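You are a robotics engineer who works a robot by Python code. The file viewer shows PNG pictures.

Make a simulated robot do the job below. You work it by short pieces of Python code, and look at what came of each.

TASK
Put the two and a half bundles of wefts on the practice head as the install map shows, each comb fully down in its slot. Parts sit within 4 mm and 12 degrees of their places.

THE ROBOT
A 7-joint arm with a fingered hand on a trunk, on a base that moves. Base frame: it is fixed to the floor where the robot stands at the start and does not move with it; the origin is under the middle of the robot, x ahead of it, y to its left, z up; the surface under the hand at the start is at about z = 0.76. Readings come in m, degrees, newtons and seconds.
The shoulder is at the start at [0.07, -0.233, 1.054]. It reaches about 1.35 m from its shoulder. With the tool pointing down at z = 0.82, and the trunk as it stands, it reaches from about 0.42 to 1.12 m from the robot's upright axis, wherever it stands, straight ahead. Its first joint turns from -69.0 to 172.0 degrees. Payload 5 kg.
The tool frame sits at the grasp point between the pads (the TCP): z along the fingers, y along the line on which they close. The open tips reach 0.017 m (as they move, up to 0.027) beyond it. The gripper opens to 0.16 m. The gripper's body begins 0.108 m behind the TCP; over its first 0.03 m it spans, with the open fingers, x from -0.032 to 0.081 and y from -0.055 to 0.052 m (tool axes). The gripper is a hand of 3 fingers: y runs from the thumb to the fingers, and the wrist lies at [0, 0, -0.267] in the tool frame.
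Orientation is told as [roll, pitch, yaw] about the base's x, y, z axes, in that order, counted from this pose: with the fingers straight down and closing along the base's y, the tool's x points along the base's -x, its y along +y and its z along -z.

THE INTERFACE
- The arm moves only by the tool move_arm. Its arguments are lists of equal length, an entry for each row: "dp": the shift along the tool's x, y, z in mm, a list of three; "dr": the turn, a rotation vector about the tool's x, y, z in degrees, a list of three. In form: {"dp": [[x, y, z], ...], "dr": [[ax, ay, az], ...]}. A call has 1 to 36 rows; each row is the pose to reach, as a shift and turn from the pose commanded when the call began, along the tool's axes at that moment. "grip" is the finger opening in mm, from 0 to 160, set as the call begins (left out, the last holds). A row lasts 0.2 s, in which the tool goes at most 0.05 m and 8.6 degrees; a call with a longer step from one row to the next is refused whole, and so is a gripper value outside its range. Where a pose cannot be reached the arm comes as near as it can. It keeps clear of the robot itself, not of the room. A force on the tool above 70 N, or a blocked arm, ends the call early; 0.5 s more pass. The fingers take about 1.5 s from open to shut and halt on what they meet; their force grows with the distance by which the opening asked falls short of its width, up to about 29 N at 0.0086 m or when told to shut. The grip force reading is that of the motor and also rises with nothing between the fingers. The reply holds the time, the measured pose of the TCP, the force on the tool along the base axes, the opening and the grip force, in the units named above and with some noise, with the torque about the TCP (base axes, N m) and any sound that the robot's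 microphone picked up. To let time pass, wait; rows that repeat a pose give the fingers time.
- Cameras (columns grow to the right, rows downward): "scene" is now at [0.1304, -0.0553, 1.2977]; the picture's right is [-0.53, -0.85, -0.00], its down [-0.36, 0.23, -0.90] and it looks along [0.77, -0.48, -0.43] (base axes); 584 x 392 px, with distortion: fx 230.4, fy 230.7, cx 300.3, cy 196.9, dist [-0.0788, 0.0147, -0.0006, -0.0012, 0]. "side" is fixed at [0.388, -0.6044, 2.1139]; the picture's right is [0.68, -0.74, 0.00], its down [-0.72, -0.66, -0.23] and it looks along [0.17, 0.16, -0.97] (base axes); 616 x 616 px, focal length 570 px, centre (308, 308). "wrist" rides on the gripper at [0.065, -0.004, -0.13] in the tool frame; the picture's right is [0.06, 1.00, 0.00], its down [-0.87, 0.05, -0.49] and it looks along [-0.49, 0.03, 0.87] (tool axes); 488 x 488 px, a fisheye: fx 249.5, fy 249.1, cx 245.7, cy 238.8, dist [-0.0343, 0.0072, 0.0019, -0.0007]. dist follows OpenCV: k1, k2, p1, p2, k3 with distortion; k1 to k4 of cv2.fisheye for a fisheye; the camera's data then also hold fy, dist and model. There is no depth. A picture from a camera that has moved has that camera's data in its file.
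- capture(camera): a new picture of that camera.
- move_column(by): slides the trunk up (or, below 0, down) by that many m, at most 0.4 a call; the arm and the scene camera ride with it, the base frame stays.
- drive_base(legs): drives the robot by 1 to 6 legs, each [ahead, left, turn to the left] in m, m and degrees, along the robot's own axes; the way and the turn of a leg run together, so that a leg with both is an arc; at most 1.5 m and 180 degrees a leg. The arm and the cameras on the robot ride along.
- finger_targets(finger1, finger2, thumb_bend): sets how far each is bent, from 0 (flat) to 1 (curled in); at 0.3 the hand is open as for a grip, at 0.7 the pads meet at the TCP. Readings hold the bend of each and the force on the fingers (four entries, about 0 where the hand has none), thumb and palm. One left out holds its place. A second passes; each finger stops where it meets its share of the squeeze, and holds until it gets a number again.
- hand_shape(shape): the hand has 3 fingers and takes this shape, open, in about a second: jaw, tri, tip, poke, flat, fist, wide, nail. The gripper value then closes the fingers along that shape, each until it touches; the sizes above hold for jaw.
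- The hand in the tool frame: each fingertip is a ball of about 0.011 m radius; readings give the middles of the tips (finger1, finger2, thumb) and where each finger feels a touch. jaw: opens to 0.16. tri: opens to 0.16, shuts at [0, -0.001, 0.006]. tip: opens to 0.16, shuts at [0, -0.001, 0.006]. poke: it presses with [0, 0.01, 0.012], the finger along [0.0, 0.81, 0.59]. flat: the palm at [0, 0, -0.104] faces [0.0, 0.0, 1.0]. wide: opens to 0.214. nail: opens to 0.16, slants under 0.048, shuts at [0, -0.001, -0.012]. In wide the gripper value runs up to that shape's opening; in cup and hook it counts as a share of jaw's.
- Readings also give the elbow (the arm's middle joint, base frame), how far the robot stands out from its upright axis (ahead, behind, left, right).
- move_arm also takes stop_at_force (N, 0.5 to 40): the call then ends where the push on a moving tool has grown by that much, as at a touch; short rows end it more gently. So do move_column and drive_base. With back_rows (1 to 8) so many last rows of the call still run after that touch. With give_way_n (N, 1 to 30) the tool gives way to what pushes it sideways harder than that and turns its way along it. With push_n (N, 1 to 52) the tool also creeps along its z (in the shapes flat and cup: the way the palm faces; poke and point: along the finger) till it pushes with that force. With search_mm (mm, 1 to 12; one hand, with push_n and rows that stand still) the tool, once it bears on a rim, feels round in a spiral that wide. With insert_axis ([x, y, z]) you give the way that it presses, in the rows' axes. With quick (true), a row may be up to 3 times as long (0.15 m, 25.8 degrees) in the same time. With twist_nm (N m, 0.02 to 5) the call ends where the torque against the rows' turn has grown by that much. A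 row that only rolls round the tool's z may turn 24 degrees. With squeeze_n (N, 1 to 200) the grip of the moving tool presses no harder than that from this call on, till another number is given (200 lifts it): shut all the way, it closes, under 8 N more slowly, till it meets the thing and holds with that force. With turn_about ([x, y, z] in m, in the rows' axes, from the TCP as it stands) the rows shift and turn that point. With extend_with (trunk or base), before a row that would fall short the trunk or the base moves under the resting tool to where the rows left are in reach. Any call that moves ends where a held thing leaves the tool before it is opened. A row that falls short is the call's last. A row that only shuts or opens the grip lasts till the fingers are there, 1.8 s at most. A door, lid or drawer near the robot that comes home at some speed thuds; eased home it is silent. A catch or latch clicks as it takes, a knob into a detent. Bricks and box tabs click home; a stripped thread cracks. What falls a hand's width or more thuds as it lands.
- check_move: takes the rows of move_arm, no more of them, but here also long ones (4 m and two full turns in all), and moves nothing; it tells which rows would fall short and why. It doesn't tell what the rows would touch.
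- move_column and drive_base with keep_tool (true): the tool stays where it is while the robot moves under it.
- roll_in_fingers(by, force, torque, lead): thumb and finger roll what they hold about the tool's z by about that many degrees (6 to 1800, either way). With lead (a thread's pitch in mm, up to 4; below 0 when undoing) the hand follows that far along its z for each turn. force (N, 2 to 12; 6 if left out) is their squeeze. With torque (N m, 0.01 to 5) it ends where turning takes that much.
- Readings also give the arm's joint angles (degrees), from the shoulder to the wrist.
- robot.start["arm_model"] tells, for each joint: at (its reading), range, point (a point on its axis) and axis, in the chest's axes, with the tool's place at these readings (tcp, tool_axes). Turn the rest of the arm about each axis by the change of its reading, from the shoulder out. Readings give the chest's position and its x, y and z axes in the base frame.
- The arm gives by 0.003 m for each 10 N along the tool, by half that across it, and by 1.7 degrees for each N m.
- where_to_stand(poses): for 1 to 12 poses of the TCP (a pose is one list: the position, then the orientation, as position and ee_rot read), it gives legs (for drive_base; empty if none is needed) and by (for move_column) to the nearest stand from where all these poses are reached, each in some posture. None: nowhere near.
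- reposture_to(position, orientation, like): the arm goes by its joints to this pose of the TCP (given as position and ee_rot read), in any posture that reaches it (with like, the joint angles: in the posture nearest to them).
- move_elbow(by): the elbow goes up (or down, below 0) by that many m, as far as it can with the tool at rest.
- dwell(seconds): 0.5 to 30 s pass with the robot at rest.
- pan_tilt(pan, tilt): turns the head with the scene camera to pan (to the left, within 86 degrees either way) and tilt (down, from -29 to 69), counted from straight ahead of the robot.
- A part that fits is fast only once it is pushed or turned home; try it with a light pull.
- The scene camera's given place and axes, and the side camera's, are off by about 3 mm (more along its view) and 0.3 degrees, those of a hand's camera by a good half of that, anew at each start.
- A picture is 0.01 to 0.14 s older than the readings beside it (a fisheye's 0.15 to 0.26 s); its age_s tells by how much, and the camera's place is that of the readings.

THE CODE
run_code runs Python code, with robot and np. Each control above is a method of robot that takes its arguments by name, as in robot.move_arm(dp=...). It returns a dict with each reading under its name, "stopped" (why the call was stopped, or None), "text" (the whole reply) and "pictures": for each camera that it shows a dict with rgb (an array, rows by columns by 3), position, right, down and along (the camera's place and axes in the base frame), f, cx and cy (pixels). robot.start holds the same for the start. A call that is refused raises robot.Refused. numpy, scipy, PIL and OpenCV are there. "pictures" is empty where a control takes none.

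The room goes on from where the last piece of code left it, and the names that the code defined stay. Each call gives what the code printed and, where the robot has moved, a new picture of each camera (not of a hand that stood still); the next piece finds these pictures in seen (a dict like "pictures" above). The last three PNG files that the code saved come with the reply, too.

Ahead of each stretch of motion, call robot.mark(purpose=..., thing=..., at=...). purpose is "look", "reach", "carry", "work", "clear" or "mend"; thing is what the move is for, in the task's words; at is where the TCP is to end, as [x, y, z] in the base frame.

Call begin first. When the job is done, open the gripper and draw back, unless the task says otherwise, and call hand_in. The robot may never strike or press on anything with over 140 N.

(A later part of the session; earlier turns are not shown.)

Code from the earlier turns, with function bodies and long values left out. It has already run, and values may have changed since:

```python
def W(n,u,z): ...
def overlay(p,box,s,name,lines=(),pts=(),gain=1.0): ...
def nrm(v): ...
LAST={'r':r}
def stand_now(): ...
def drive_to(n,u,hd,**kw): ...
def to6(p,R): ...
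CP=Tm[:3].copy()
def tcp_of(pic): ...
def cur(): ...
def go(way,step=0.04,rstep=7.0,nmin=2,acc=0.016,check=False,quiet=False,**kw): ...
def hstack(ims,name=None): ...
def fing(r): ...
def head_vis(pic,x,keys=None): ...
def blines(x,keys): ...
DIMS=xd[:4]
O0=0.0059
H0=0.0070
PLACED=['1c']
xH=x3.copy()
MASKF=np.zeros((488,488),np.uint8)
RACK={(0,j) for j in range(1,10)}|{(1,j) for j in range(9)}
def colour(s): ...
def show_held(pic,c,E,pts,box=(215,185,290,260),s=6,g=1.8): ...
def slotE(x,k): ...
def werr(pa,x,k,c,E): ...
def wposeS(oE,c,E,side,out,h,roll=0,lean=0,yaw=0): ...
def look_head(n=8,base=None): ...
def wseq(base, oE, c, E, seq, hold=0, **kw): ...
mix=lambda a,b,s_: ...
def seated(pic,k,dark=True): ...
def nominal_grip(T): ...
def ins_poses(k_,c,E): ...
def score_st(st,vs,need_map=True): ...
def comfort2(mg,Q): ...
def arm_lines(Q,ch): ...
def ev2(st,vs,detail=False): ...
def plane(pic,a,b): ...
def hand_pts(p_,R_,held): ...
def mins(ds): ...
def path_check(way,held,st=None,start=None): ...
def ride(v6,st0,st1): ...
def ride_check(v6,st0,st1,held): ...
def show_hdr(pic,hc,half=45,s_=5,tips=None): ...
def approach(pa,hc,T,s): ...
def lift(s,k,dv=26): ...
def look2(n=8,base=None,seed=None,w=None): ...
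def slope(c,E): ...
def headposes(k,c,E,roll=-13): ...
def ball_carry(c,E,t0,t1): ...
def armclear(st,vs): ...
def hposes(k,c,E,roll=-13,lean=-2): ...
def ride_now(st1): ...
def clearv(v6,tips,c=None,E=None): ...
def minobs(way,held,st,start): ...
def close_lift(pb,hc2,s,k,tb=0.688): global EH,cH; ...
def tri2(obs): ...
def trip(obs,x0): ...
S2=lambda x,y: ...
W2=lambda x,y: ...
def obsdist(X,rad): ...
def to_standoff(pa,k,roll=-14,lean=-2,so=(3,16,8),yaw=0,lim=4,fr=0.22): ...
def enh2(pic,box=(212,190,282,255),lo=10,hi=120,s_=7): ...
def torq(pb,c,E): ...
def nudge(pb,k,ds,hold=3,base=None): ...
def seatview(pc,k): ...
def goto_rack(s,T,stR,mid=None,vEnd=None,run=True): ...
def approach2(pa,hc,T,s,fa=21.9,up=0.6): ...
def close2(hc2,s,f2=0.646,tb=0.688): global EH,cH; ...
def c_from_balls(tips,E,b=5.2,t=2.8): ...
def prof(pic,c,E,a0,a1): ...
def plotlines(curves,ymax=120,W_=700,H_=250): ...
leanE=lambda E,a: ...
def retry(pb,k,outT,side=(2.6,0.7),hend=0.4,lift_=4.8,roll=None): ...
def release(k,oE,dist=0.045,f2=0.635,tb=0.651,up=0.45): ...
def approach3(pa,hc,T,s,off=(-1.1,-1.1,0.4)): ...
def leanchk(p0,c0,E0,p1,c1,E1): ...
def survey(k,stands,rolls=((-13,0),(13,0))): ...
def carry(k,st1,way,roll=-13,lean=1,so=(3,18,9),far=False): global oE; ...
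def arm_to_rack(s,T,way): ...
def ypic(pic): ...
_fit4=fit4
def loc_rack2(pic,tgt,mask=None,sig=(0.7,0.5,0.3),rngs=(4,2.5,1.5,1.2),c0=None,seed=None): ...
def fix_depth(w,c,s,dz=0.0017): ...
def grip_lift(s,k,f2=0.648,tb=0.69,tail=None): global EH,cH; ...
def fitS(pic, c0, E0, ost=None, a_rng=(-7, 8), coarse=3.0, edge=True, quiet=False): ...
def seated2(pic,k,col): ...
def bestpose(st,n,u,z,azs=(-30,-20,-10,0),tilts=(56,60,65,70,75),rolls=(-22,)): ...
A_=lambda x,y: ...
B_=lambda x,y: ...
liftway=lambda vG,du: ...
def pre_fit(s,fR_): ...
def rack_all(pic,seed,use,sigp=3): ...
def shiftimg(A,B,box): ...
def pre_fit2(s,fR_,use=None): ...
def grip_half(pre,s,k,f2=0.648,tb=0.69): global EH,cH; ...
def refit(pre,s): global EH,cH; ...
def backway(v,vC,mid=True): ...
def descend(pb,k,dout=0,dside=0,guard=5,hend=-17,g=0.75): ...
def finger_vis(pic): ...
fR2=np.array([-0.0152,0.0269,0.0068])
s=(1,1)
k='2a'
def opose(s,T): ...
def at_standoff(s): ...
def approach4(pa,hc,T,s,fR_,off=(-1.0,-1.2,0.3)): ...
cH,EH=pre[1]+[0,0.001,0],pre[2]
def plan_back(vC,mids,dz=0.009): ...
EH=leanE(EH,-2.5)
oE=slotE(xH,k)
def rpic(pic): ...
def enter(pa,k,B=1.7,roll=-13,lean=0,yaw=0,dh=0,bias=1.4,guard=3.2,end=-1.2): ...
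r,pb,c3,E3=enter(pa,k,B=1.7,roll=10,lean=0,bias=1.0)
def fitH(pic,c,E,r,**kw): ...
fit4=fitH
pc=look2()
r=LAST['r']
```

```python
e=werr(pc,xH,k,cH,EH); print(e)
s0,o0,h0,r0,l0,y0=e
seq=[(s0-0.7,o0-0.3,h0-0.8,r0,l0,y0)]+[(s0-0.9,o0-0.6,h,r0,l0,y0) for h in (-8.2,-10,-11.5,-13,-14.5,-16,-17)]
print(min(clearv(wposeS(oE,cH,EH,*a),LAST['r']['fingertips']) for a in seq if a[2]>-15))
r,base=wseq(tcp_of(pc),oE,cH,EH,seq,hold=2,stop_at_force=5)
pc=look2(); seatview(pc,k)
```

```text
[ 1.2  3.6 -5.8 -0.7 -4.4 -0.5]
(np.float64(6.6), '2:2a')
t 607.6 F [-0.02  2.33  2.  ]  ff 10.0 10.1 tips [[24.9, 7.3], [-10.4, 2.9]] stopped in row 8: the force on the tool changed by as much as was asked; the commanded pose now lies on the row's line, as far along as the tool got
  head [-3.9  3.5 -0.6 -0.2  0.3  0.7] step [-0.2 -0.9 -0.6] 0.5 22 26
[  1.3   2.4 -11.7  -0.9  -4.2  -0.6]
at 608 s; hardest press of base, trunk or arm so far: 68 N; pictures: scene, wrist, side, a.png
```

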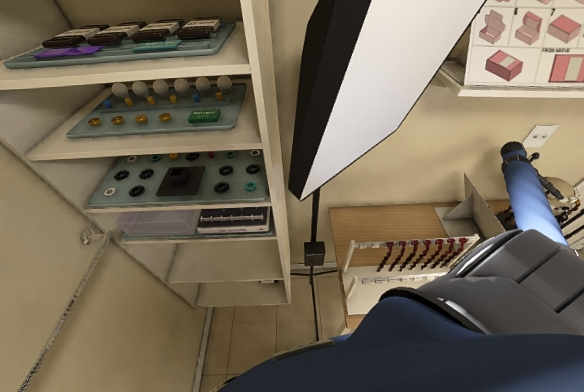

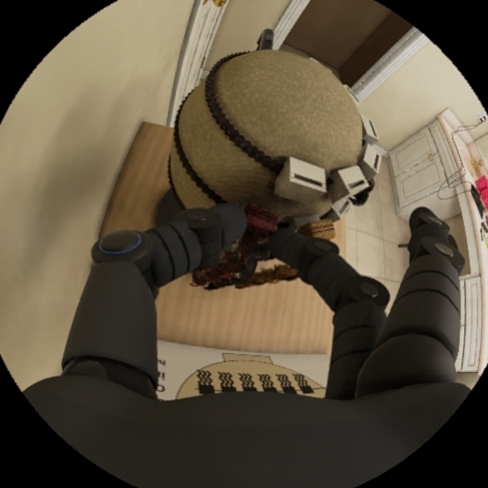

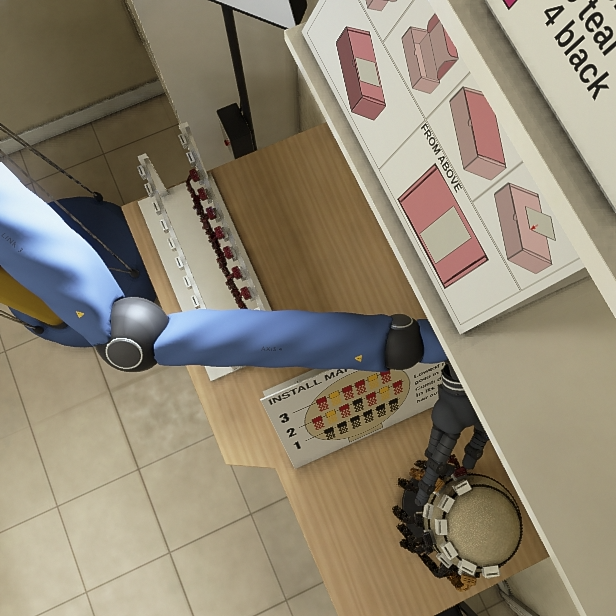

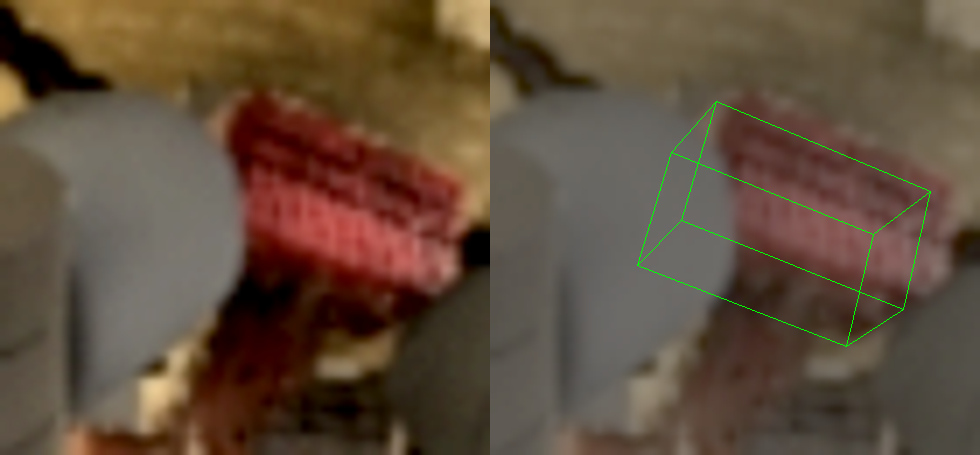

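```python
c,E,pts=fit4(pc,cH,EH,r,sw=0.5,dark=True,rngs=(4,3,2,1.2)); print(werr(pc,xH,k,c,E))
print(r['wrist_force'],r['ft_torque'],r['finger forces'])
hstack([show_held(pc,cH,EH,pts),show_held(pc,c,E,pts)]).save('a.png')
overlay(pc,(170,120,330,280),6,None,blines(xH,head_vis(pc,xH)),gain=1.3).save('b.png')
```

```text
stitch fit [-0.0019  0.0077  0.0113] [ 0.   -0.15  1.5 ] contrast -20.0
[  1.2   2.1 -11.6  -0.2  -3.8  -1.9]
[1.2, 2.0, 2.0] [-0.01, 0.02, 0.03] [0.0, 10.0, 0.1, 0.1, 10.1, 0.1]
at 608 s; hardest press of base, trunk or arm so far: 68 N; pictures: a.png, b.png
```

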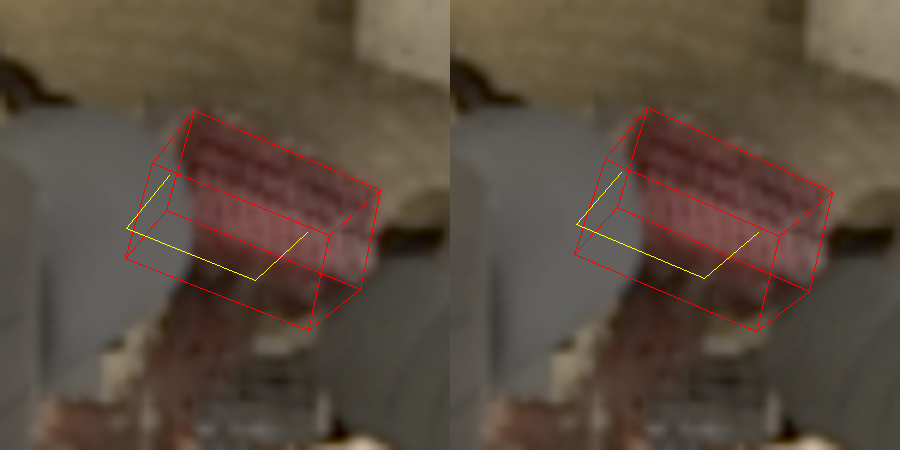

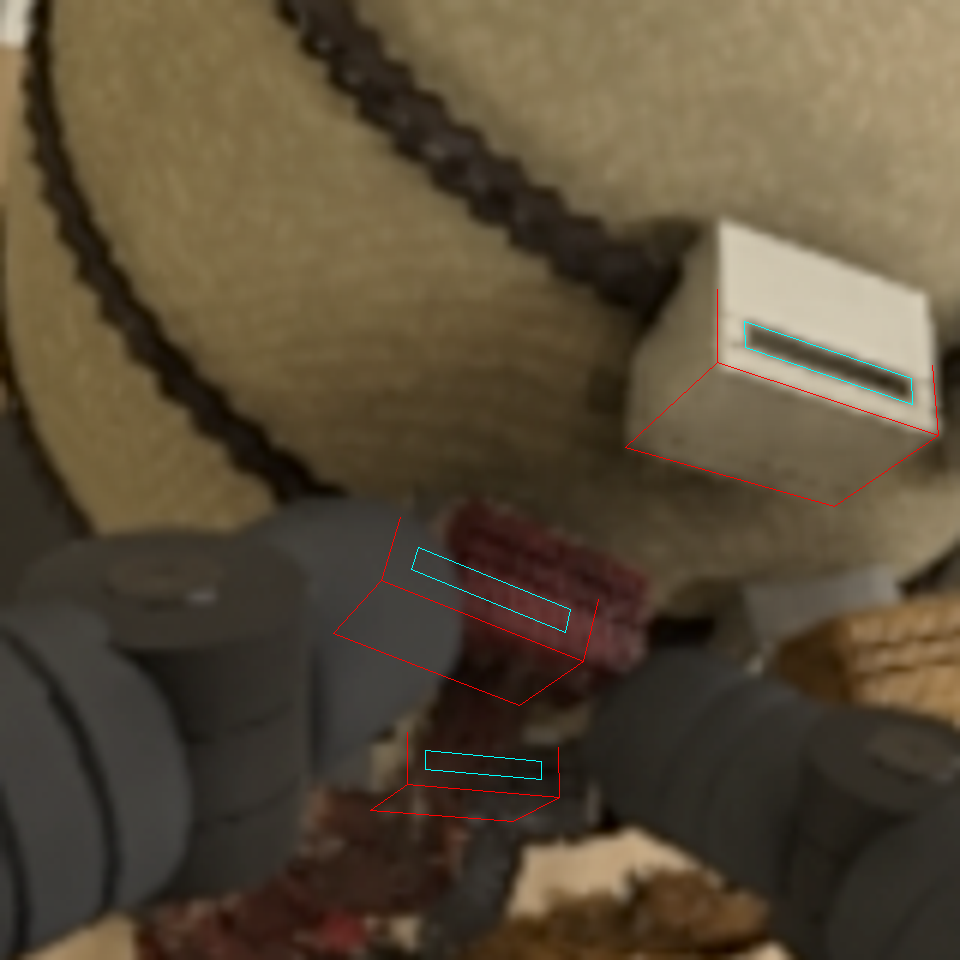

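```python
r,pc,c,E=nudge(pc,k,[[0,0.8,-0.8],[0,0.8,-2.0],[0,0.8,-2.8]]); seatview(pc,k)
```

```text
t 609.4 F [0.02 2.58 6.3 ] mean ff 10.2 9.9 tips [[24.9, 7.3], [-10.4, 2.9]] None
   [0.1, 0.63, 0.69] [0.03, 0.06, -0.04]
  head [-5.1  3.7 -2.6 -0.3  0.3  0.6] step [-1.4 -0.6 -2.6] 0.45 22 24
[  0.9   3.3 -13.7  -0.9  -3.9  -0.7]
  stitch fit [-0.0016  0.0078  0.0114] [ 0.   -0.45  1.  ] contrast -26.7
[  0.8   2.8 -13.5  -0.5  -3.7  -1.5]
[  0.9   3.3 -13.7  -0.9  -3.9  -0.7]
at 609 s; hardest press of base, trunk or arm so far: 68 N; pictures: scene, wrist, side, a.png
```

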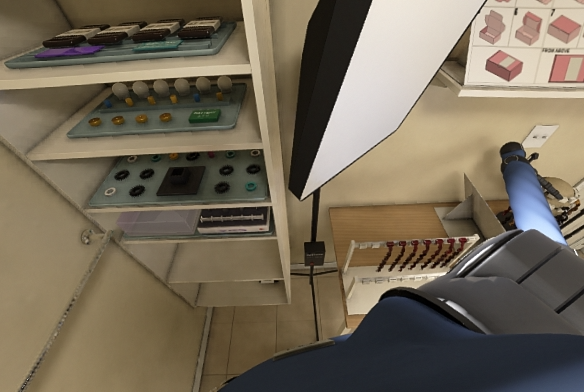

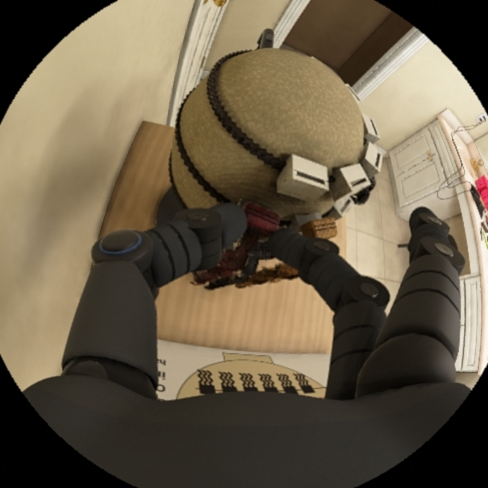

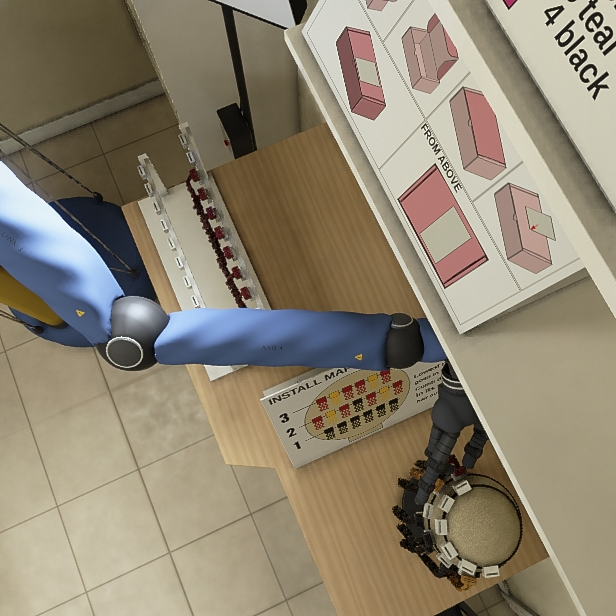

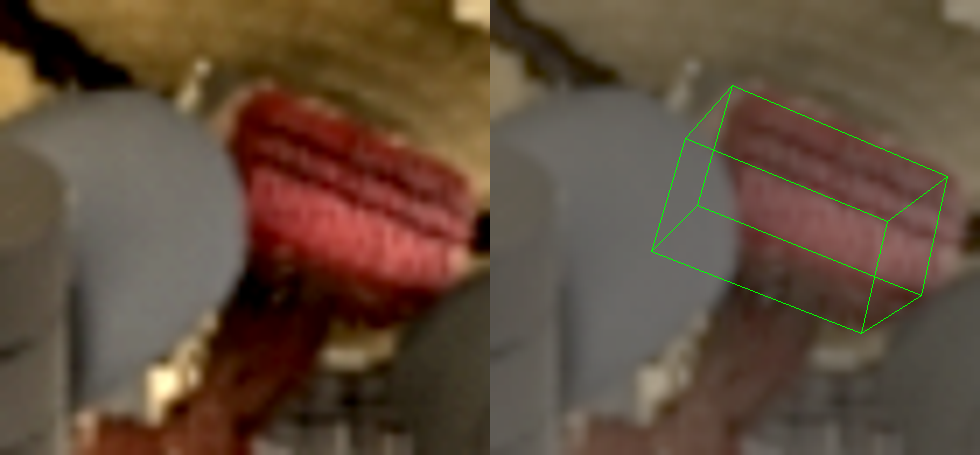

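```python
r=release(k,oE,f2=0.624,tb=0.659); PLACED.append(k)
pb=look2(10,MASKF); seated2(pb,k,'R').save('a.png')
```

```text
open [0.1, 0.1, 0.0, 0.0, 0.0, 0.0] [[-0.015, 0.0261, 0.0055], [-0.0001, -0.0215, 0.0038]]
t 611.7 nuz [0.8425 0.5174 1.0555] F [-0.9, -1.2, 0.3] w 0.1238 ff 0.0 q [-9.7, 54.2, 35.2, 66.8, 7.1, -88.4, 142.9] stop None
  head [-3.7  4.1 -1.7 -0.5  0.2  0.6] step [1.3 0.4 0.8] 0.57 25 25
  seat 2a [ 0.4 -0.1 -2.5] 1.82 42
at 612 s; hardest press of base, trunk or arm so far: 68 N; pictures: scene, wrist, side, a.png
```

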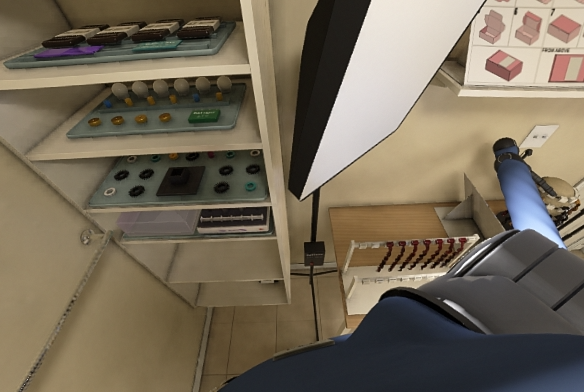

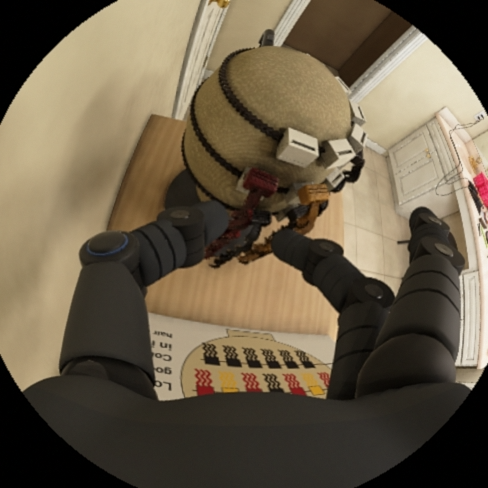

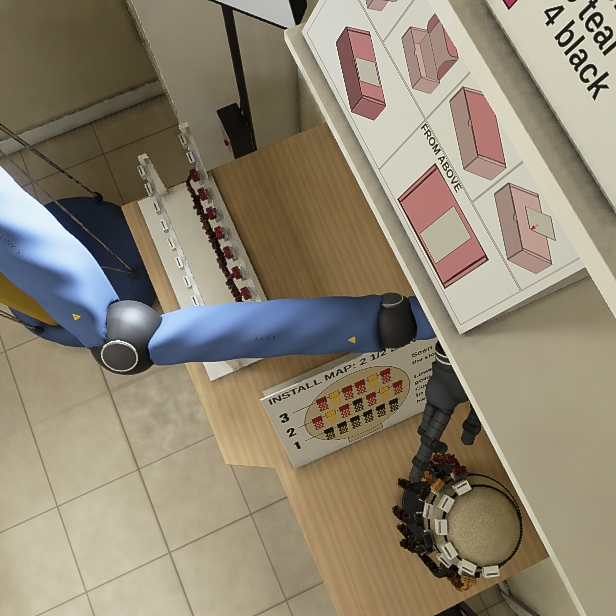

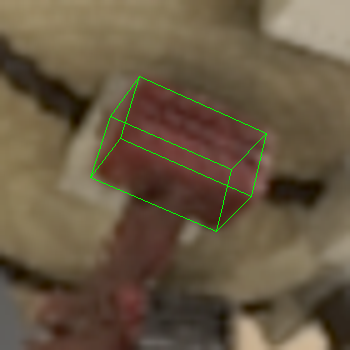

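```python
hstack([overlay(pb,(225,150,335,240),5,None,blines(xH,head_vis(pb,xH)),gain=1.3),overlay(pb,(225,150,335,240),5,None,[],gain=1.5)]).save('a.png')
print(stand_now(), to6(*cur()).round(3), sorted(RACK))
s=(1,2); k='2c'; T=52
vG,vO=opose(s,T); print(vG.round(3),vO.round(3))
```

```text
(np.float64(0.07838584724755714), np.float64(-0.5025745108451907), -0.8, 1.529) [   0.842    0.519    1.055 -101.472   49.038  -23.797] [(0, 8), (0, 9), (1, 2), (1, 3), (1, 4), (1, 5), (1, 6), (1, 7), (1, 8)]
[  0.586  -0.19    1.043  -3.743  51.686 -20.345] [  0.55   -0.192   1.059  -3.743  51.686 -20.345]
at 612 s; hardest press of base, trunk or arm so far: 68 N; pictures: a.png
```

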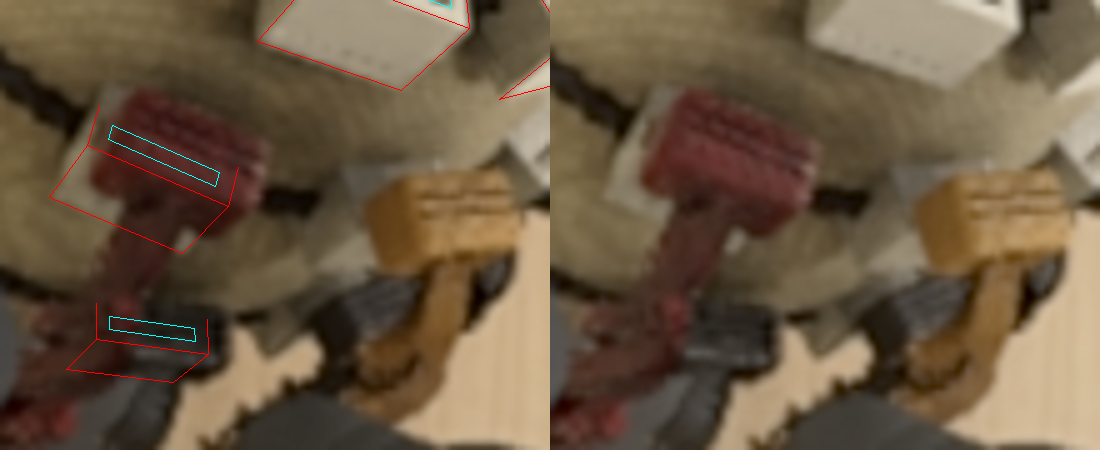

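```python
stR=(-0.35,-0.55,0,1.528); st0=stand_now(); v0=to6(*cur())
ride_check(v0,st0,stR,False); ride_now(stR)
tips=LAST['r']['fingertips']
print([clearv(ride(v0,st0,np.array(st0[:3])*(1-a)+np.array(stR[:3])*a),tips) for a in np.linspace(0,0.6,13)])
v1=ride(v0,st0,stR)
way=[[0.415,0.28,1.085,-65,53,-22],[0.42,0.0,1.095,-22,54,-21],vO]
path_check(way,False,stR,v1); print(minobs(way,False,stR,v1)); print(ev2(stR,[vO,vG],True))
```

```text
ride hand {'head': 29, 'wall': 42} arm {'wall': 24} ends [   0.428    0.461    1.055 -100.672   49.038  -23.797]
  ride arm (real elbow) {}
[(np.float64(36.3), '2:h2a'), (np.float64(35.5), 'T:h2a'), (np.float64(35.7), 'T:h2a'), (np.float64(39.2), 'T:h2a'), (np.float64(44.8), 'T:h2b'), (np.float64(51.6), 'T:h2b'), (np.float64(62.1), 'T:h2b'), (np.float64(73.5), 'T:h2b'), (np.float64(87.9), 'T:h2b'), (np.float64(104.2), 'T:h2b'), (np.float64(121.5), 'T:h2b'), (np.float64(138.8), 'T:h2b'), (np.float64(156.2), 'T:h2b')]
  hand {'rackF': 54, 'rackB': -1} arm [{}, {}, {}] margin [13. 15. 20. -7. -7.] best 20.0
{'rackB': [174, 172, 166, 152, 129, 113, 108, 115, 121, 122, 124, 125, 126, 126, 122, 108, 87, 63, 37, 16, 3, -1]}
(array([19., 29., 29., 18.,  4.]), array([0.5, 0.5, 0.5, 0.5, 0.5]), array([ -4.,  27.,  29., 110., -37., -59., 121.]))
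at 612 s; hardest press of base, trunk or arm so far: 68 N; pictures: none, as the robot has not moved
```

```python
robot.mark(purpose='reach',thing='red weft on the rack',at=[float(x) for x in W(*vG[:3])])
r=drive_to(*stR[:3])
path_check(way,False)
r=go(way,check=True,step=0.045)
pa,hc=at_standoff(s)
```

```text
t 614.8 nuz [0.4262 0.4537 1.0568] F [-0.5, 0.5, 0.8] w 0.1238 ff 0.0 q [-9.7, 54.2, 35.3, 66.8, 7.1, -88.5, 142.9] stop None
stand [-0.353 -0.55   0.3    1.53 ]
  hand {'rackF': 54, 'rackB': -1} arm [{}, {}, {}] margin [13. 15. 20. -8. -7.] best 21.0
t 619.9 nuz [ 0.5495 -0.1919  1.0573] F [-0.5, -1.0, -0.5] w 0.1237 ff 0.1 q [-4.3, 21.6, 34.5, 115.8, -42.8, -62.8, 120.7] stop None
   rows 21 err [-1.4 -1.  -1.8 -0.1  0.1 -0. ]
  rack [-2.4 -0.   1.1  0.2  0.3  0.3] [ 0.9 -0.2 -0. ] 0.81 4
[ 0.5924 -0.1815  1.0373] [[0.0158, 0.115, -0.007], [-0.015, 0.0261, 0.0055], [-0.0004, -0.0223, 0.0051]]
[array([19.2, 47.6, 17.4]), array([-32.2,  47.7,  15.9])]
at 620 s; hardest press of base, trunk or arm so far: 68 N; pictures: scene, wrist, side, a.png
```

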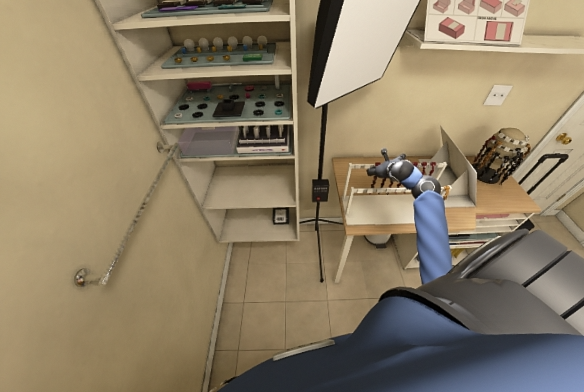

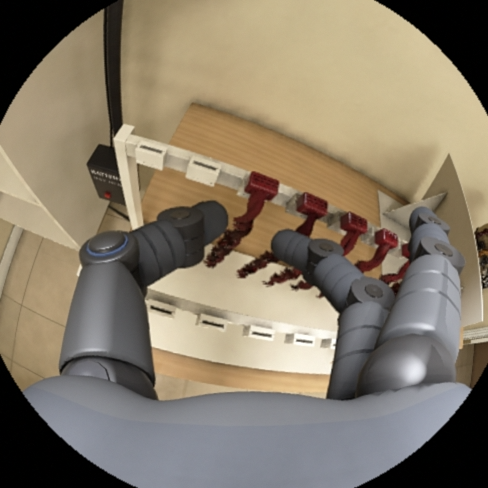

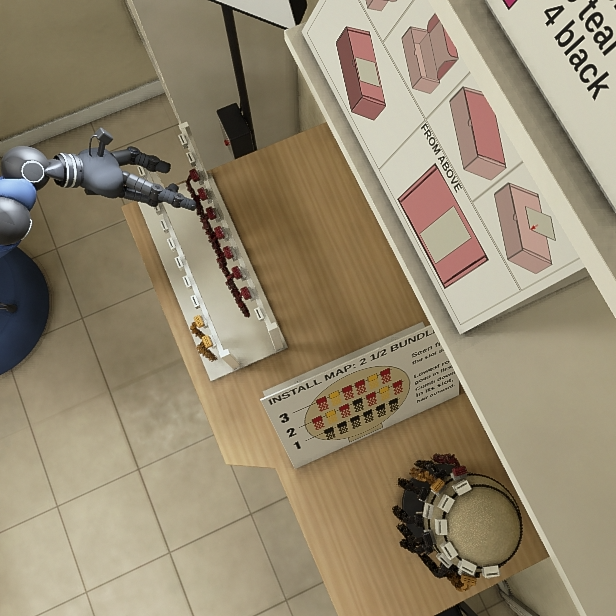

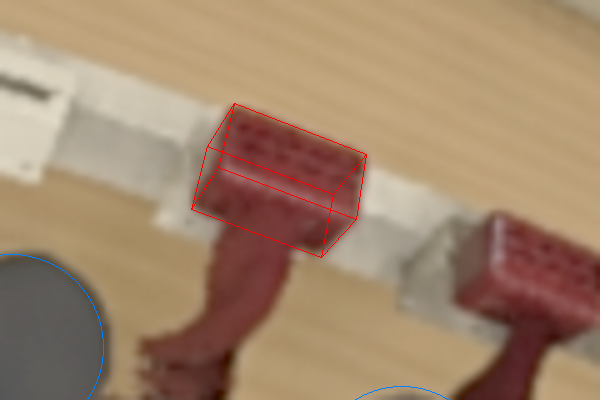

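```python
pre=approach4(pa,hc,T,s,fR2,off=(-1.3,-2.0,0.5))
```

```text
t 621.4 nuz [ 0.5931 -0.1894  1.0425] F [-2.5, 0.7, 1.0] w 0.1237 ff 2.0 q [-2.1, 23.8, 30.7, 110.0, -35.7, -60.9, 116.1] stop None
  ff [0.0, 3.6, 0.1, 0.0, 0.0, 0.0]
  held [-0.0025  0.0063  0.0094] d [-0.7 -0.1 -0.1] [-0.9 -0.3] sd 0.89 69 balls [array([22.3,  7.8,  2.6]), array([-29.1,   6.9,   1.2])]
[-4.   1.5 -1.4 -0.3  0.4  0.5] 0.86 [56, 31, 12]
  depth corrections [-0.6 -2.1]
  held [-0.002   0.0062  0.0081] d [ 0.  0. -0.] [-0.8 -0.3] sd 0.85 70 balls [array([22.7,  7.2,  1.5]), array([-28.7,   6.2,  -0. ])]
  balls [array([22.7,  7.2,  1.5]), array([-28.7,   6.2,  -0. ])]
at 622 s; hardest press of base, trunk or arm so far: 68 N; pictures: scene, wrist, side, a.png
```

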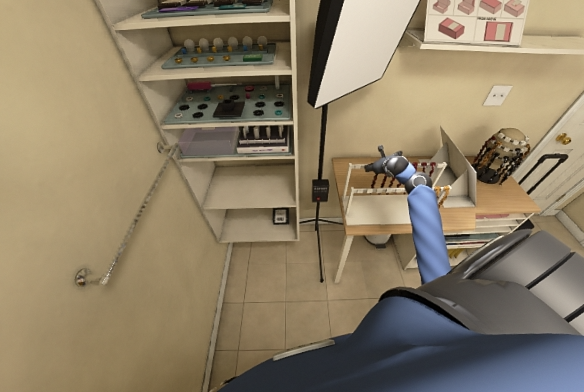

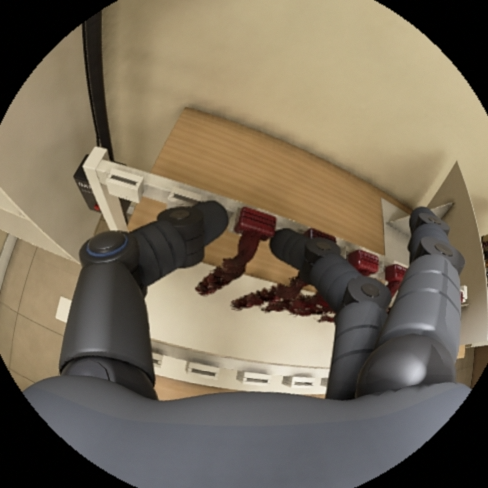

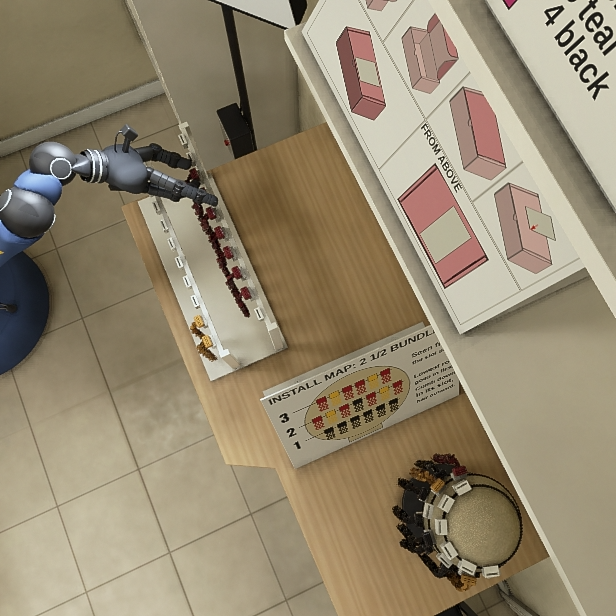

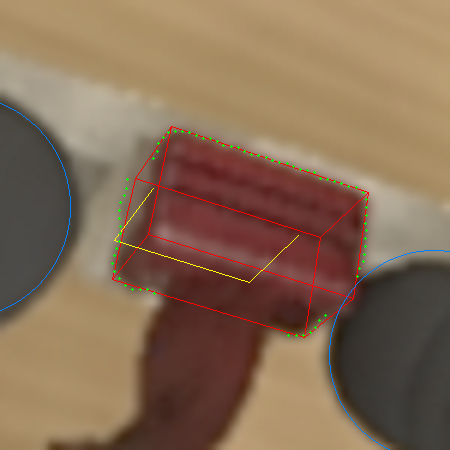

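```python
pre=(pre[0],pre[1]+nrm(pre[1]-CP)*0.0012,pre[2],pre[3])
cH,EH=pre[1],pre[2]; tips=[[0.0158,0.115,-0.007],[-0.0153,0.0235,0.0073],[0.0001,-0.0115,0.003]]
survey(k,[(-0.33,-0.2,0),(-0.25,-0.2,0),(-0.2,-0.2,0),(-0.33,-0.1,0),(-0.25,-0.3,0),(-0.33,-0.3,0),(-0.33,0.0,0)],rolls=((-13,0),(10,0)))
```

```text
-13 0 [  0.737   0.588   1.048 -51.667  53.977 -36.451]  57.3 3d   |  13.6 3c   |  13.5 3b   ||  36.3 3d   |   4.5 2c   |   6.8 2c  
   (-0.33, -0.2, 0)  43 map111 |  43 map130 |  32 map170 |   9 map174
   (-0.25, -0.2, 0)  36 map 97 |  42 map120 |  30 map168 |   7 map174
   (-0.2, -0.2, 0)  33 map 88 |  38 map115 |  28 map166 |   6 map174
   (-0.33, -0.1, 0)  38 map104 |  43 map117 |  28 map163 |   1 map174
   (-0.25, -0.3, 0)  42 map108 |  44 map132 |  35 map172 |  14 map174
   (-0.33, -0.3, 0)  30 map123 |  29 map142 |  28 map174 |  16 map174
   (-0.33, 0.0, 0)  27 map102 |  32 map106 |  25 map139 |  -7 map173
10 0 [  0.73    0.597   1.052 -33.995  51.646  -7.61 ]  47.3 3d   |  14.8 3c   |  12.0 3b   ||  36.3 3d   |   4.5 2c   |   6.8 2c  
   (-0.33, -0.2, 0)  43 map150 |  43 head191 |  24 head191 |   3 head191
   (-0.25, -0.2, 0)  37 map138 |  43 map189 |  22 head191 |   2 head191
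   (-0.2, -0.2, 0)  33 map131 |  40 map189 |  21 head190 |   2 head190
   (-0.33, -0.1, 0)  37 map141 |  43 map187 |  21 head190 |  -2 head190
   (-0.25, -0.3, 0)  44 map147 |  44 head191 |  26 head191 |   8 head191
   (-0.33, -0.3, 0)  30 map162 |  29 head191 |  28 head191 |   9 head191
   (-0.33, 0.0, 0)  32 map133 |  38 map174 |  20 head190 |  -7 head190
at 622 s; hardest press of base, trunk or arm so far: 68 N; pictures: none, as the robot has not moved
```

```python
st1=(-0.33,-0.22,0,1.528); st0=stand_now()
v1=np.array([0.425,0.47,1.13,-42,56,-30]); vC=ride(v1,st1,st0); print(vC.round(3))
v,way=plan_back(vC,[],0.009); 
for w_ in way: print(np.round(w_,3))
path_check(way,True,start=v); print(minobs(way,True,st0,v)); ride_check(vC,st0,st1,True)
```

```text
[  0.406   0.136   1.13  -41.7    56.    -30.   ]
[  0.591  -0.19    1.063  -4.236  51.904 -20.429]
[  0.579  -0.19    1.092  -4.236  52.904 -20.429]
[  0.563  -0.187   1.14   -5.236  57.    -20.429]
[  0.54   -0.177   1.188  -6.236  61.    -20.429]
[  0.485  -0.147   1.205  -9.236  62.    -20.429]
[  0.425  -0.06    1.195 -14.236  61.    -20.429]
[  0.406   0.136   1.13  -41.7    56.    -30.   ]
  hand {'rackF': -2, 'rackB': -12} arm [{}, {}, {}] margin [11. 13. 12. 12. -6.] best 13.0
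{'rackF': [49, 46, 34, 22, 8, -2, 6, 8, 24, 36, 42, 47, 50, 51, 51, 51, 50], 'rackB': [-12, -12, -10, 2, 16, 43, 76, 104, 127, 141, 147, 152, 155, 156, 152, 149, 147]}
  ride hand {'rackF': 48} arm {} ends [  0.425   0.47    1.13  -42.     56.    -30.   ]
at 622 s; hardest press of base, trunk or arm so far: 68 N; pictures: none, as the robot has not moved
```

```python
r=grip_half(pre,s,k)
v,way=plan_back(vC,[],0)
r=go(way,check=True,step=0.045,acc=0.013); fing(r)
w=refit(pre,s)
```

```text
{'finger forces': [0.0, 13.5, 0.0, 0.0, 6.7, 0.0], 'fingertips': [[0.0158, 0.115, -0.007], [-0.0145, 0.0261, 0.0072], [0.0001, -0.0127, 0.0037]]}
   [-2.7, 1.1, 0.3] [0.1, 0.62, 0.69]
t 624.5 nuz [ 0.592  -0.1904  1.0529] F [-1.2, -1.3, 0.2] w 0.1118 ff 4.3 q [-1.4, 23.6, 31.5, 110.6, -37.8, -61.8, 117.1] stop None
    {'finger forces': [0.0, 5.0, 0.0, 0.0, 3.7, 0.0], 'fingertips': [[0.0158, 0.115, -0.007], [-0.0153, 0.0272, 0.0075], [-0.0007, -0.0099, 0.0006]]}
    {'finger forces': [0.1, 4.9, 0.0, 0.0, 3.4, 0.0], 'fingertips': [[0.0158, 0.115, -0.007], [-0.0147, 0.0255, 0.0074], [0.0005, -0.0123, 0.0027]]}
Traceback (most recent call last):
  File "code328", line 1, in <module>
    r=grip_half(pre,s,k)
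  File "code298", line 10, in grip_half
    if min(r['finger forces'][1],r['finger forces'][4])<3.5: raise RuntimeError('weak grip')
                                                             ^^^^^^^^^^^^^^^^^^^^^^^^^^^^^^^
RuntimeError: weak grip
at 626 s; hardest press of base, trunk or arm so far: 68 N; pictures: scene, wrist, side
```

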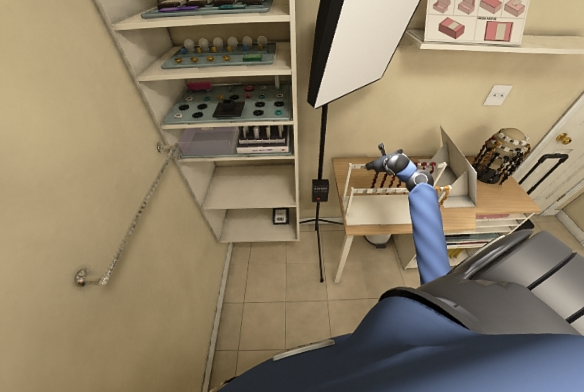

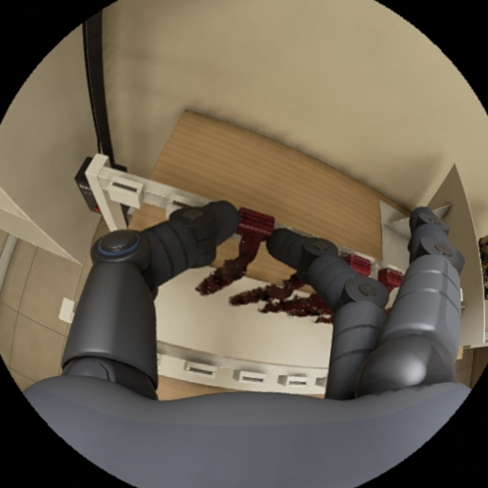

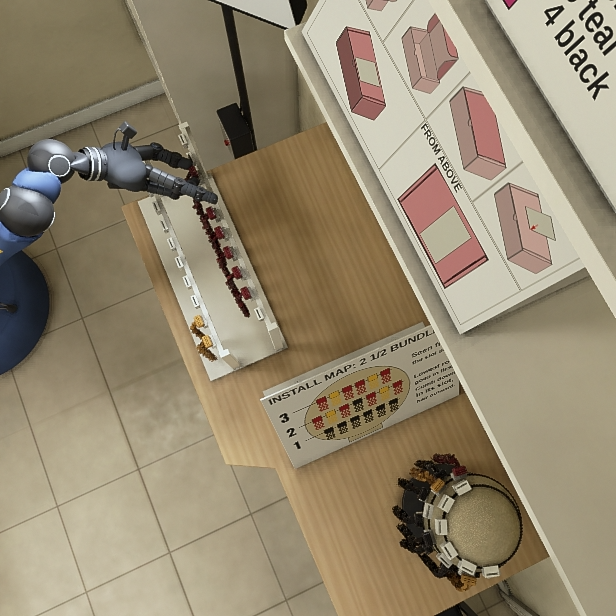

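```python
r=LAST['r']; print(r['bend'],r['wrist_force'],r.get('touch'), r['text'][:900])
w=refit(pre,s)
```

```text
[0.1, 0.62, 0.68] [-0.1, -2.1, -1.2] [None, [-0.0126, 0.0181, 0.0058], [-0.0027, -0.0037, 0.0037]] time: 625.8
position: [0.6195, -0.0578, 1.0526]
ee_rot: [24.0, 47.5, -176.0]
wrist_force: [-0.1, -2.1, -1.2]
mean force: [-1.77, -2.31, 1.35]
ft_torque: [-0.01, 0.03, -0.05]
width: 0.1142
finger_force: 4.1
shape: fingers
bend: [0.1, 0.62, 0.68]
finger forces: [0.1, 4.9, 0.0, 0.0, 3.4, 0.0]
fingertips: [[0.0158, 0.115, -0.007], [-0.0147, 0.0255, 0.0074], [0.0005, -0.0123, 0.0027]]
touch: [-, [-0.0126, 0.0181, 0.0058], [-0.0027, -0.0037, 0.0037]]
joint angles: [-1.4, 23.6, 31.4, 110.6, -37.7, -61.8, 117.0]
elbow: [-0.016, 0.168, 1.0232]
trunk travel left (down, up): [-0.92, 0.02]
robot x, y, heading: [-0.1078, 0.644, 0.3]
stands out: [0.749, 0.28, 0.28, 0.827]
chest position: [-0.1025, 0.6368, 1.5297]
chest axes: [[1.0, 0.0053, -0.0023], [-0.0053, 1.0, 0.005], [0.0023, -0.005, 1.0]]
head pan, tilt: [-24.9, 48.0]
hardest press of base, trunk or arm so far: 68 N
stops so far: 1
  held [-0.0028  0.0055  0.0092] d [-1.1  0.3 -0.5] [-0.4 -0.1] sd 0.69 42 balls [array([21.5,  7. ,  2.5]), array([-19.3,   6.3,   6.4])]
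  held [-0.0028  0.0055  0.0092] d [-0. -0.  0.] [ 0.2 -0. ] sd 0.57 42 balls [array([21.6,  6.9,  2.5]), array([-19.3,   6.4,   6.3])]
at 626 s; hardest press of base, trunk or arm so far: 68 N; pictures: a.png, b.png
```

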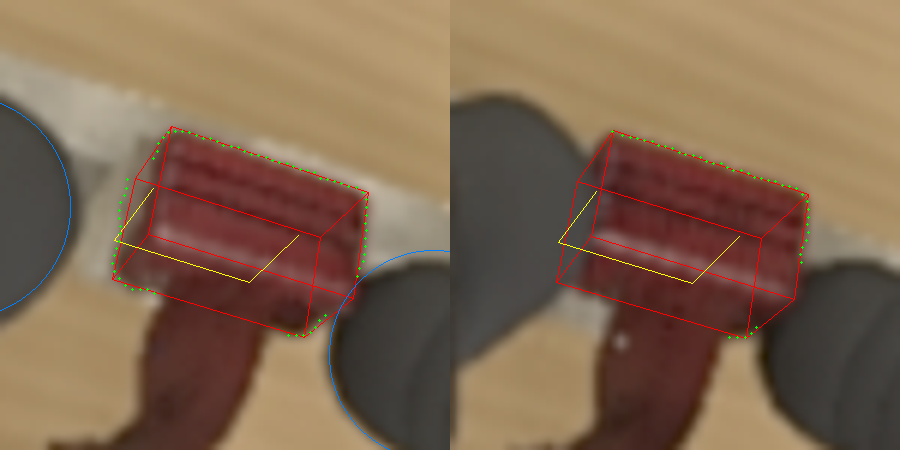

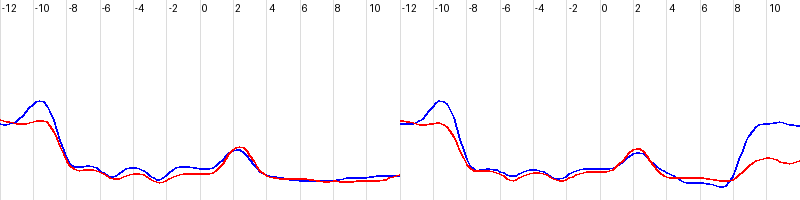

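```python
r=robot.finger_targets(finger2=0.655,thumb_bend=0.698); LAST['r']=r; fing(r); print(r['bend'],r['mean force'],r['touch'])
w=refit(pre,s)
```

```text
{'finger forces': [0.0, 7.3, 0.0, 0.0, 6.0, 0.1], 'fingertips': [[0.0158, 0.115, -0.007], [-0.0147, 0.0216, 0.0076], [-0.0002, -0.0163, 0.008]]}
[0.1, 0.64, 0.7] [-1.1, -0.42, 0.85] [None, [-0.0127, 0.0154, 0.0089], [-0.0019, -0.0073, 0.0084]]
  held [-0.0019  0.0045  0.009 ] d [0.5 0.  0.1] [0.5 0. ] sd 0.6 45 balls [array([19.1,  7.3,  0.9]), array([-21.3,   3.7,   0.8])]
  held [-0.0019  0.0045  0.009 ] d [-0. -0. -0.] [-0.1  0. ] sd 0.59 44 balls [array([19.1,  7.3,  0.9]), array([-21.3,   3.7,   0.8])]
at 627 s; hardest press of base, trunk or arm so far: 68 N; pictures: scene, wrist, side, a.png, b.png
```

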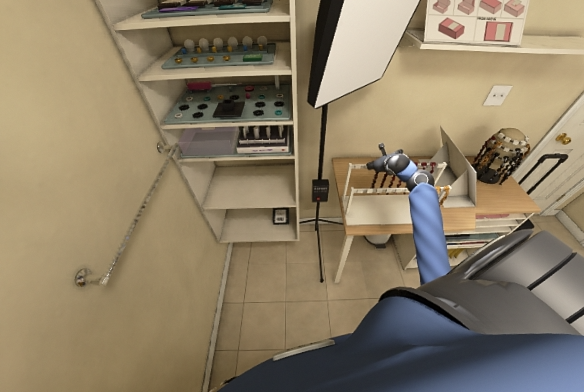

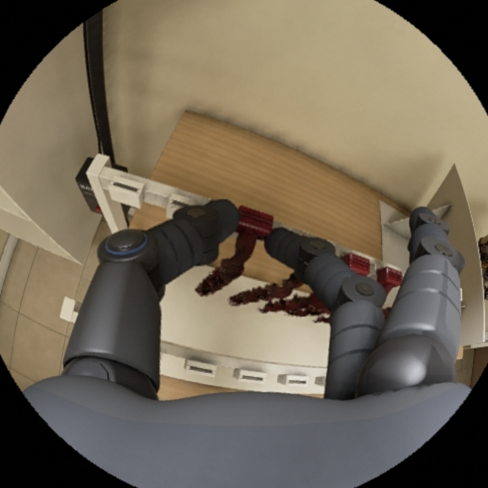

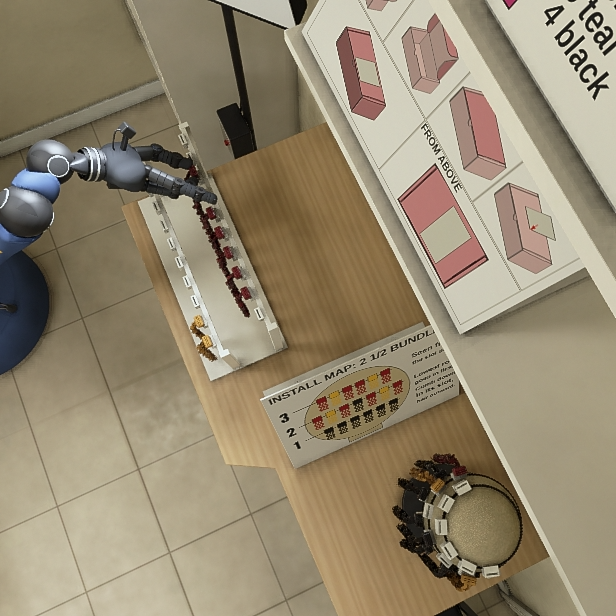

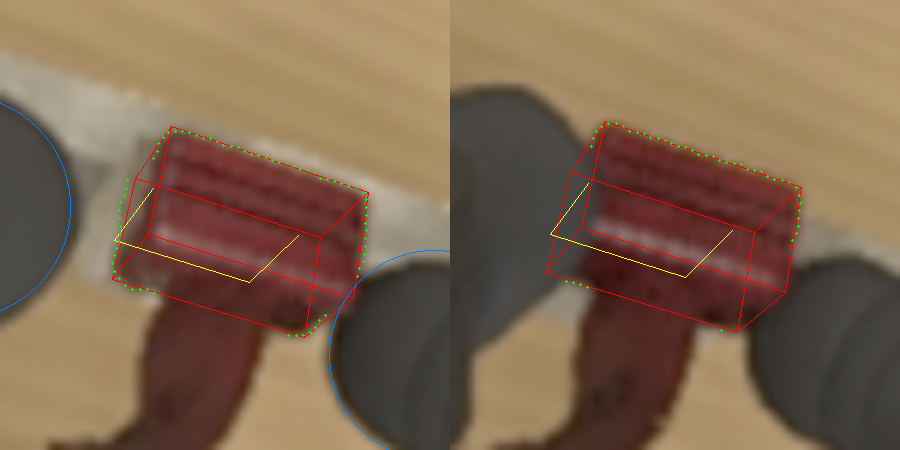

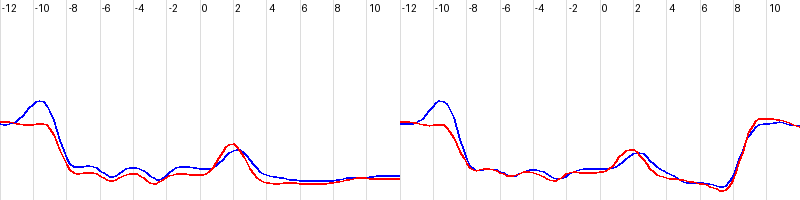

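```python
RACK.discard(s)
v,way=plan_back(vC,[],0)
r=go(way,check=True,step=0.045,acc=0.013); fing(r)
w=refit(pre,s)
```

```text
t 630.5 nuz [0.4057 0.1344 1.1282] F [-0.2, 0.6, 0.3] w 0.1192 ff 7.2 q [-21.5, 26.7, 52.8, 119.6, -22.9, -72.1, 117.4] stop None
   rows 17 err [-1.6 -1.7 -0.8  0.1 -0.1  0.1]
    {'finger forces': [0.0, 6.5, 0.1, 0.1, 6.5, 0.0], 'fingertips': [[0.0158, 0.115, -0.007], [-0.0149, 0.0212, 0.0079], [-0.0004, -0.0178, 0.0082]]}
  held [-0.0015  0.0033  0.0089] d [-0.1  0.   0. ] [3.1 0.3] sd 0.71 48 balls [array([20.4,  6.4,  0.9]), array([-21.2,   4.7,  -0.1])]
  held [-0.0015  0.0033  0.0089] d [-0.   0.   0.1] [0.  0.2] sd 0.69 47 balls [array([20.4,  6.3,  0.8]), array([-21.1,   4.7,  -0.1])]
at 632 s; hardest press of base, trunk or arm so far: 68 N; pictures: scene, wrist, side, a.png, b.png
```

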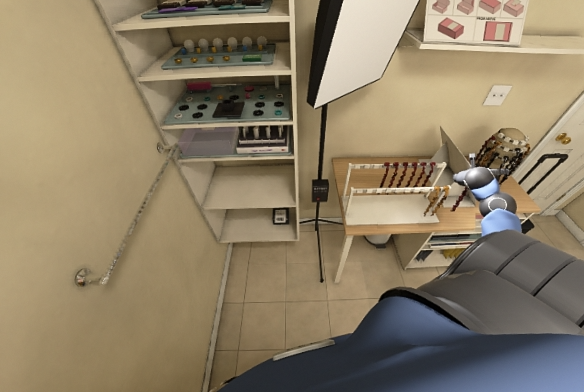

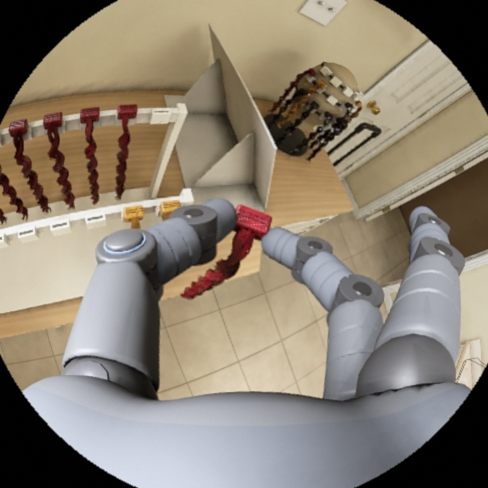

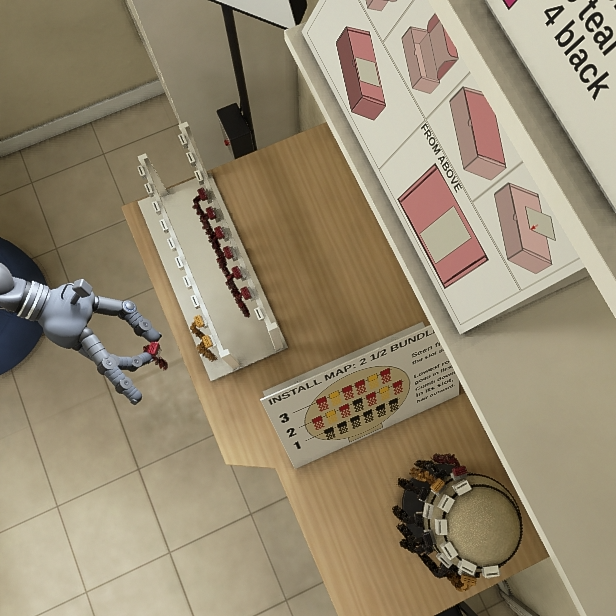

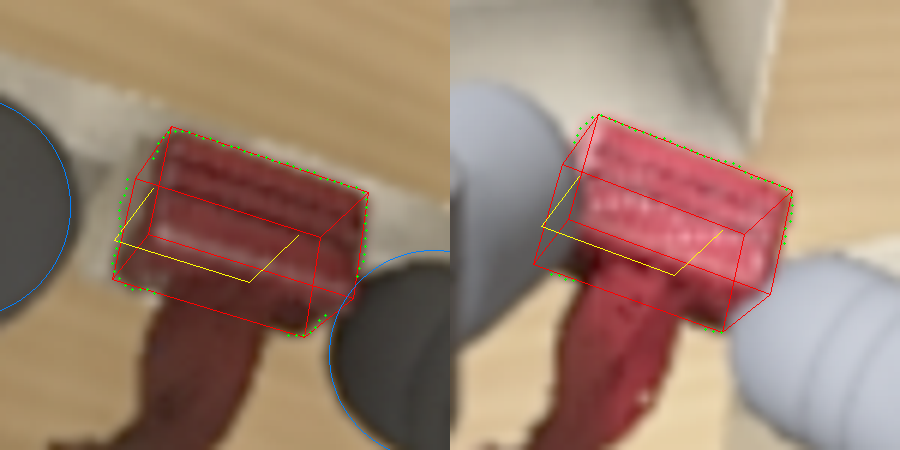

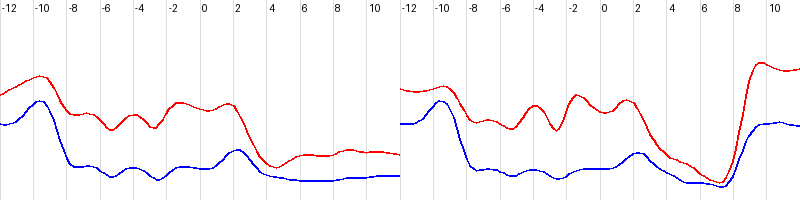

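```python
oE=slotE(xH,k)
assert ride_now(st1)>0.03
r=drive_to(*st1[:3]); fing(r)
pa=look2(seed=[-3,0,0,0,0,0.4]); print(werr(pa,xH,k,cH,EH))
pa=to_standoff(pa,k,roll=-13,lean=0,so=(3,7,10.5))
```

```text
ride arm (real elbow) {}
t 635.1 nuz [0.4219 0.4727 1.1292] F [0.1, -0.6, 0.5] w 0.1192 ff 6.1 q [-21.6, 26.7, 52.7, 119.9, -22.8, -72.2, 117.4] stop None
stand [-0.33  -0.218  0.1    1.531]
    {'finger forces': [0.0, 6.5, 0.0, 0.0, 6.6, 0.0], 'fingertips': [[0.0158, 0.115, -0.007], [-0.0149, 0.0212, 0.0079], [-0.0004, -0.0178, 0.0082]]}
  head [-2.9 -2.   0.5 -0.1  0.2  0.2] step [ 0.1 -2.   0.5] 0.66 63 72
[ 93.8 320.8  80.1  -7.1   4.2   2.9]
  clear (np.float64(13.8), 'W:3c')
  arm  17 map128 |  26 map150 |  26 map178 |  11 map178
  hand {'head': -6}
t 639.5 nuz [0.732  0.5899 1.0603] F [-0.7, -1.0, 0.6] w 0.1192 ff 6.1 q [7.4, 52.8, 17.8, 67.8, -8.9, -59.6, 116.7] stop None
    {'finger forces': [0.0, 6.3, 0.0, 0.0, 6.4, 0.0], 'fingertips': [[0.0158, 0.115, -0.007], [-0.0149, 0.0212, 0.0079], [-0.0004, -0.0178, 0.0082]]}
  head [-3.7  1.2 -0.3 -0.2  0.   0.6] step [-0.8  3.2 -0.8] 0.46 53 53
[  2.7   6.5  11.1 -12.8   0.3   0.3]
  stitch fit [-0.0018  0.0032  0.0087] [0.   0.35 0.  ] contrast -18.0
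at 640 s; hardest press of base, trunk or arm so far: 68 N; pictures: scene, wrist, side, a.png
```

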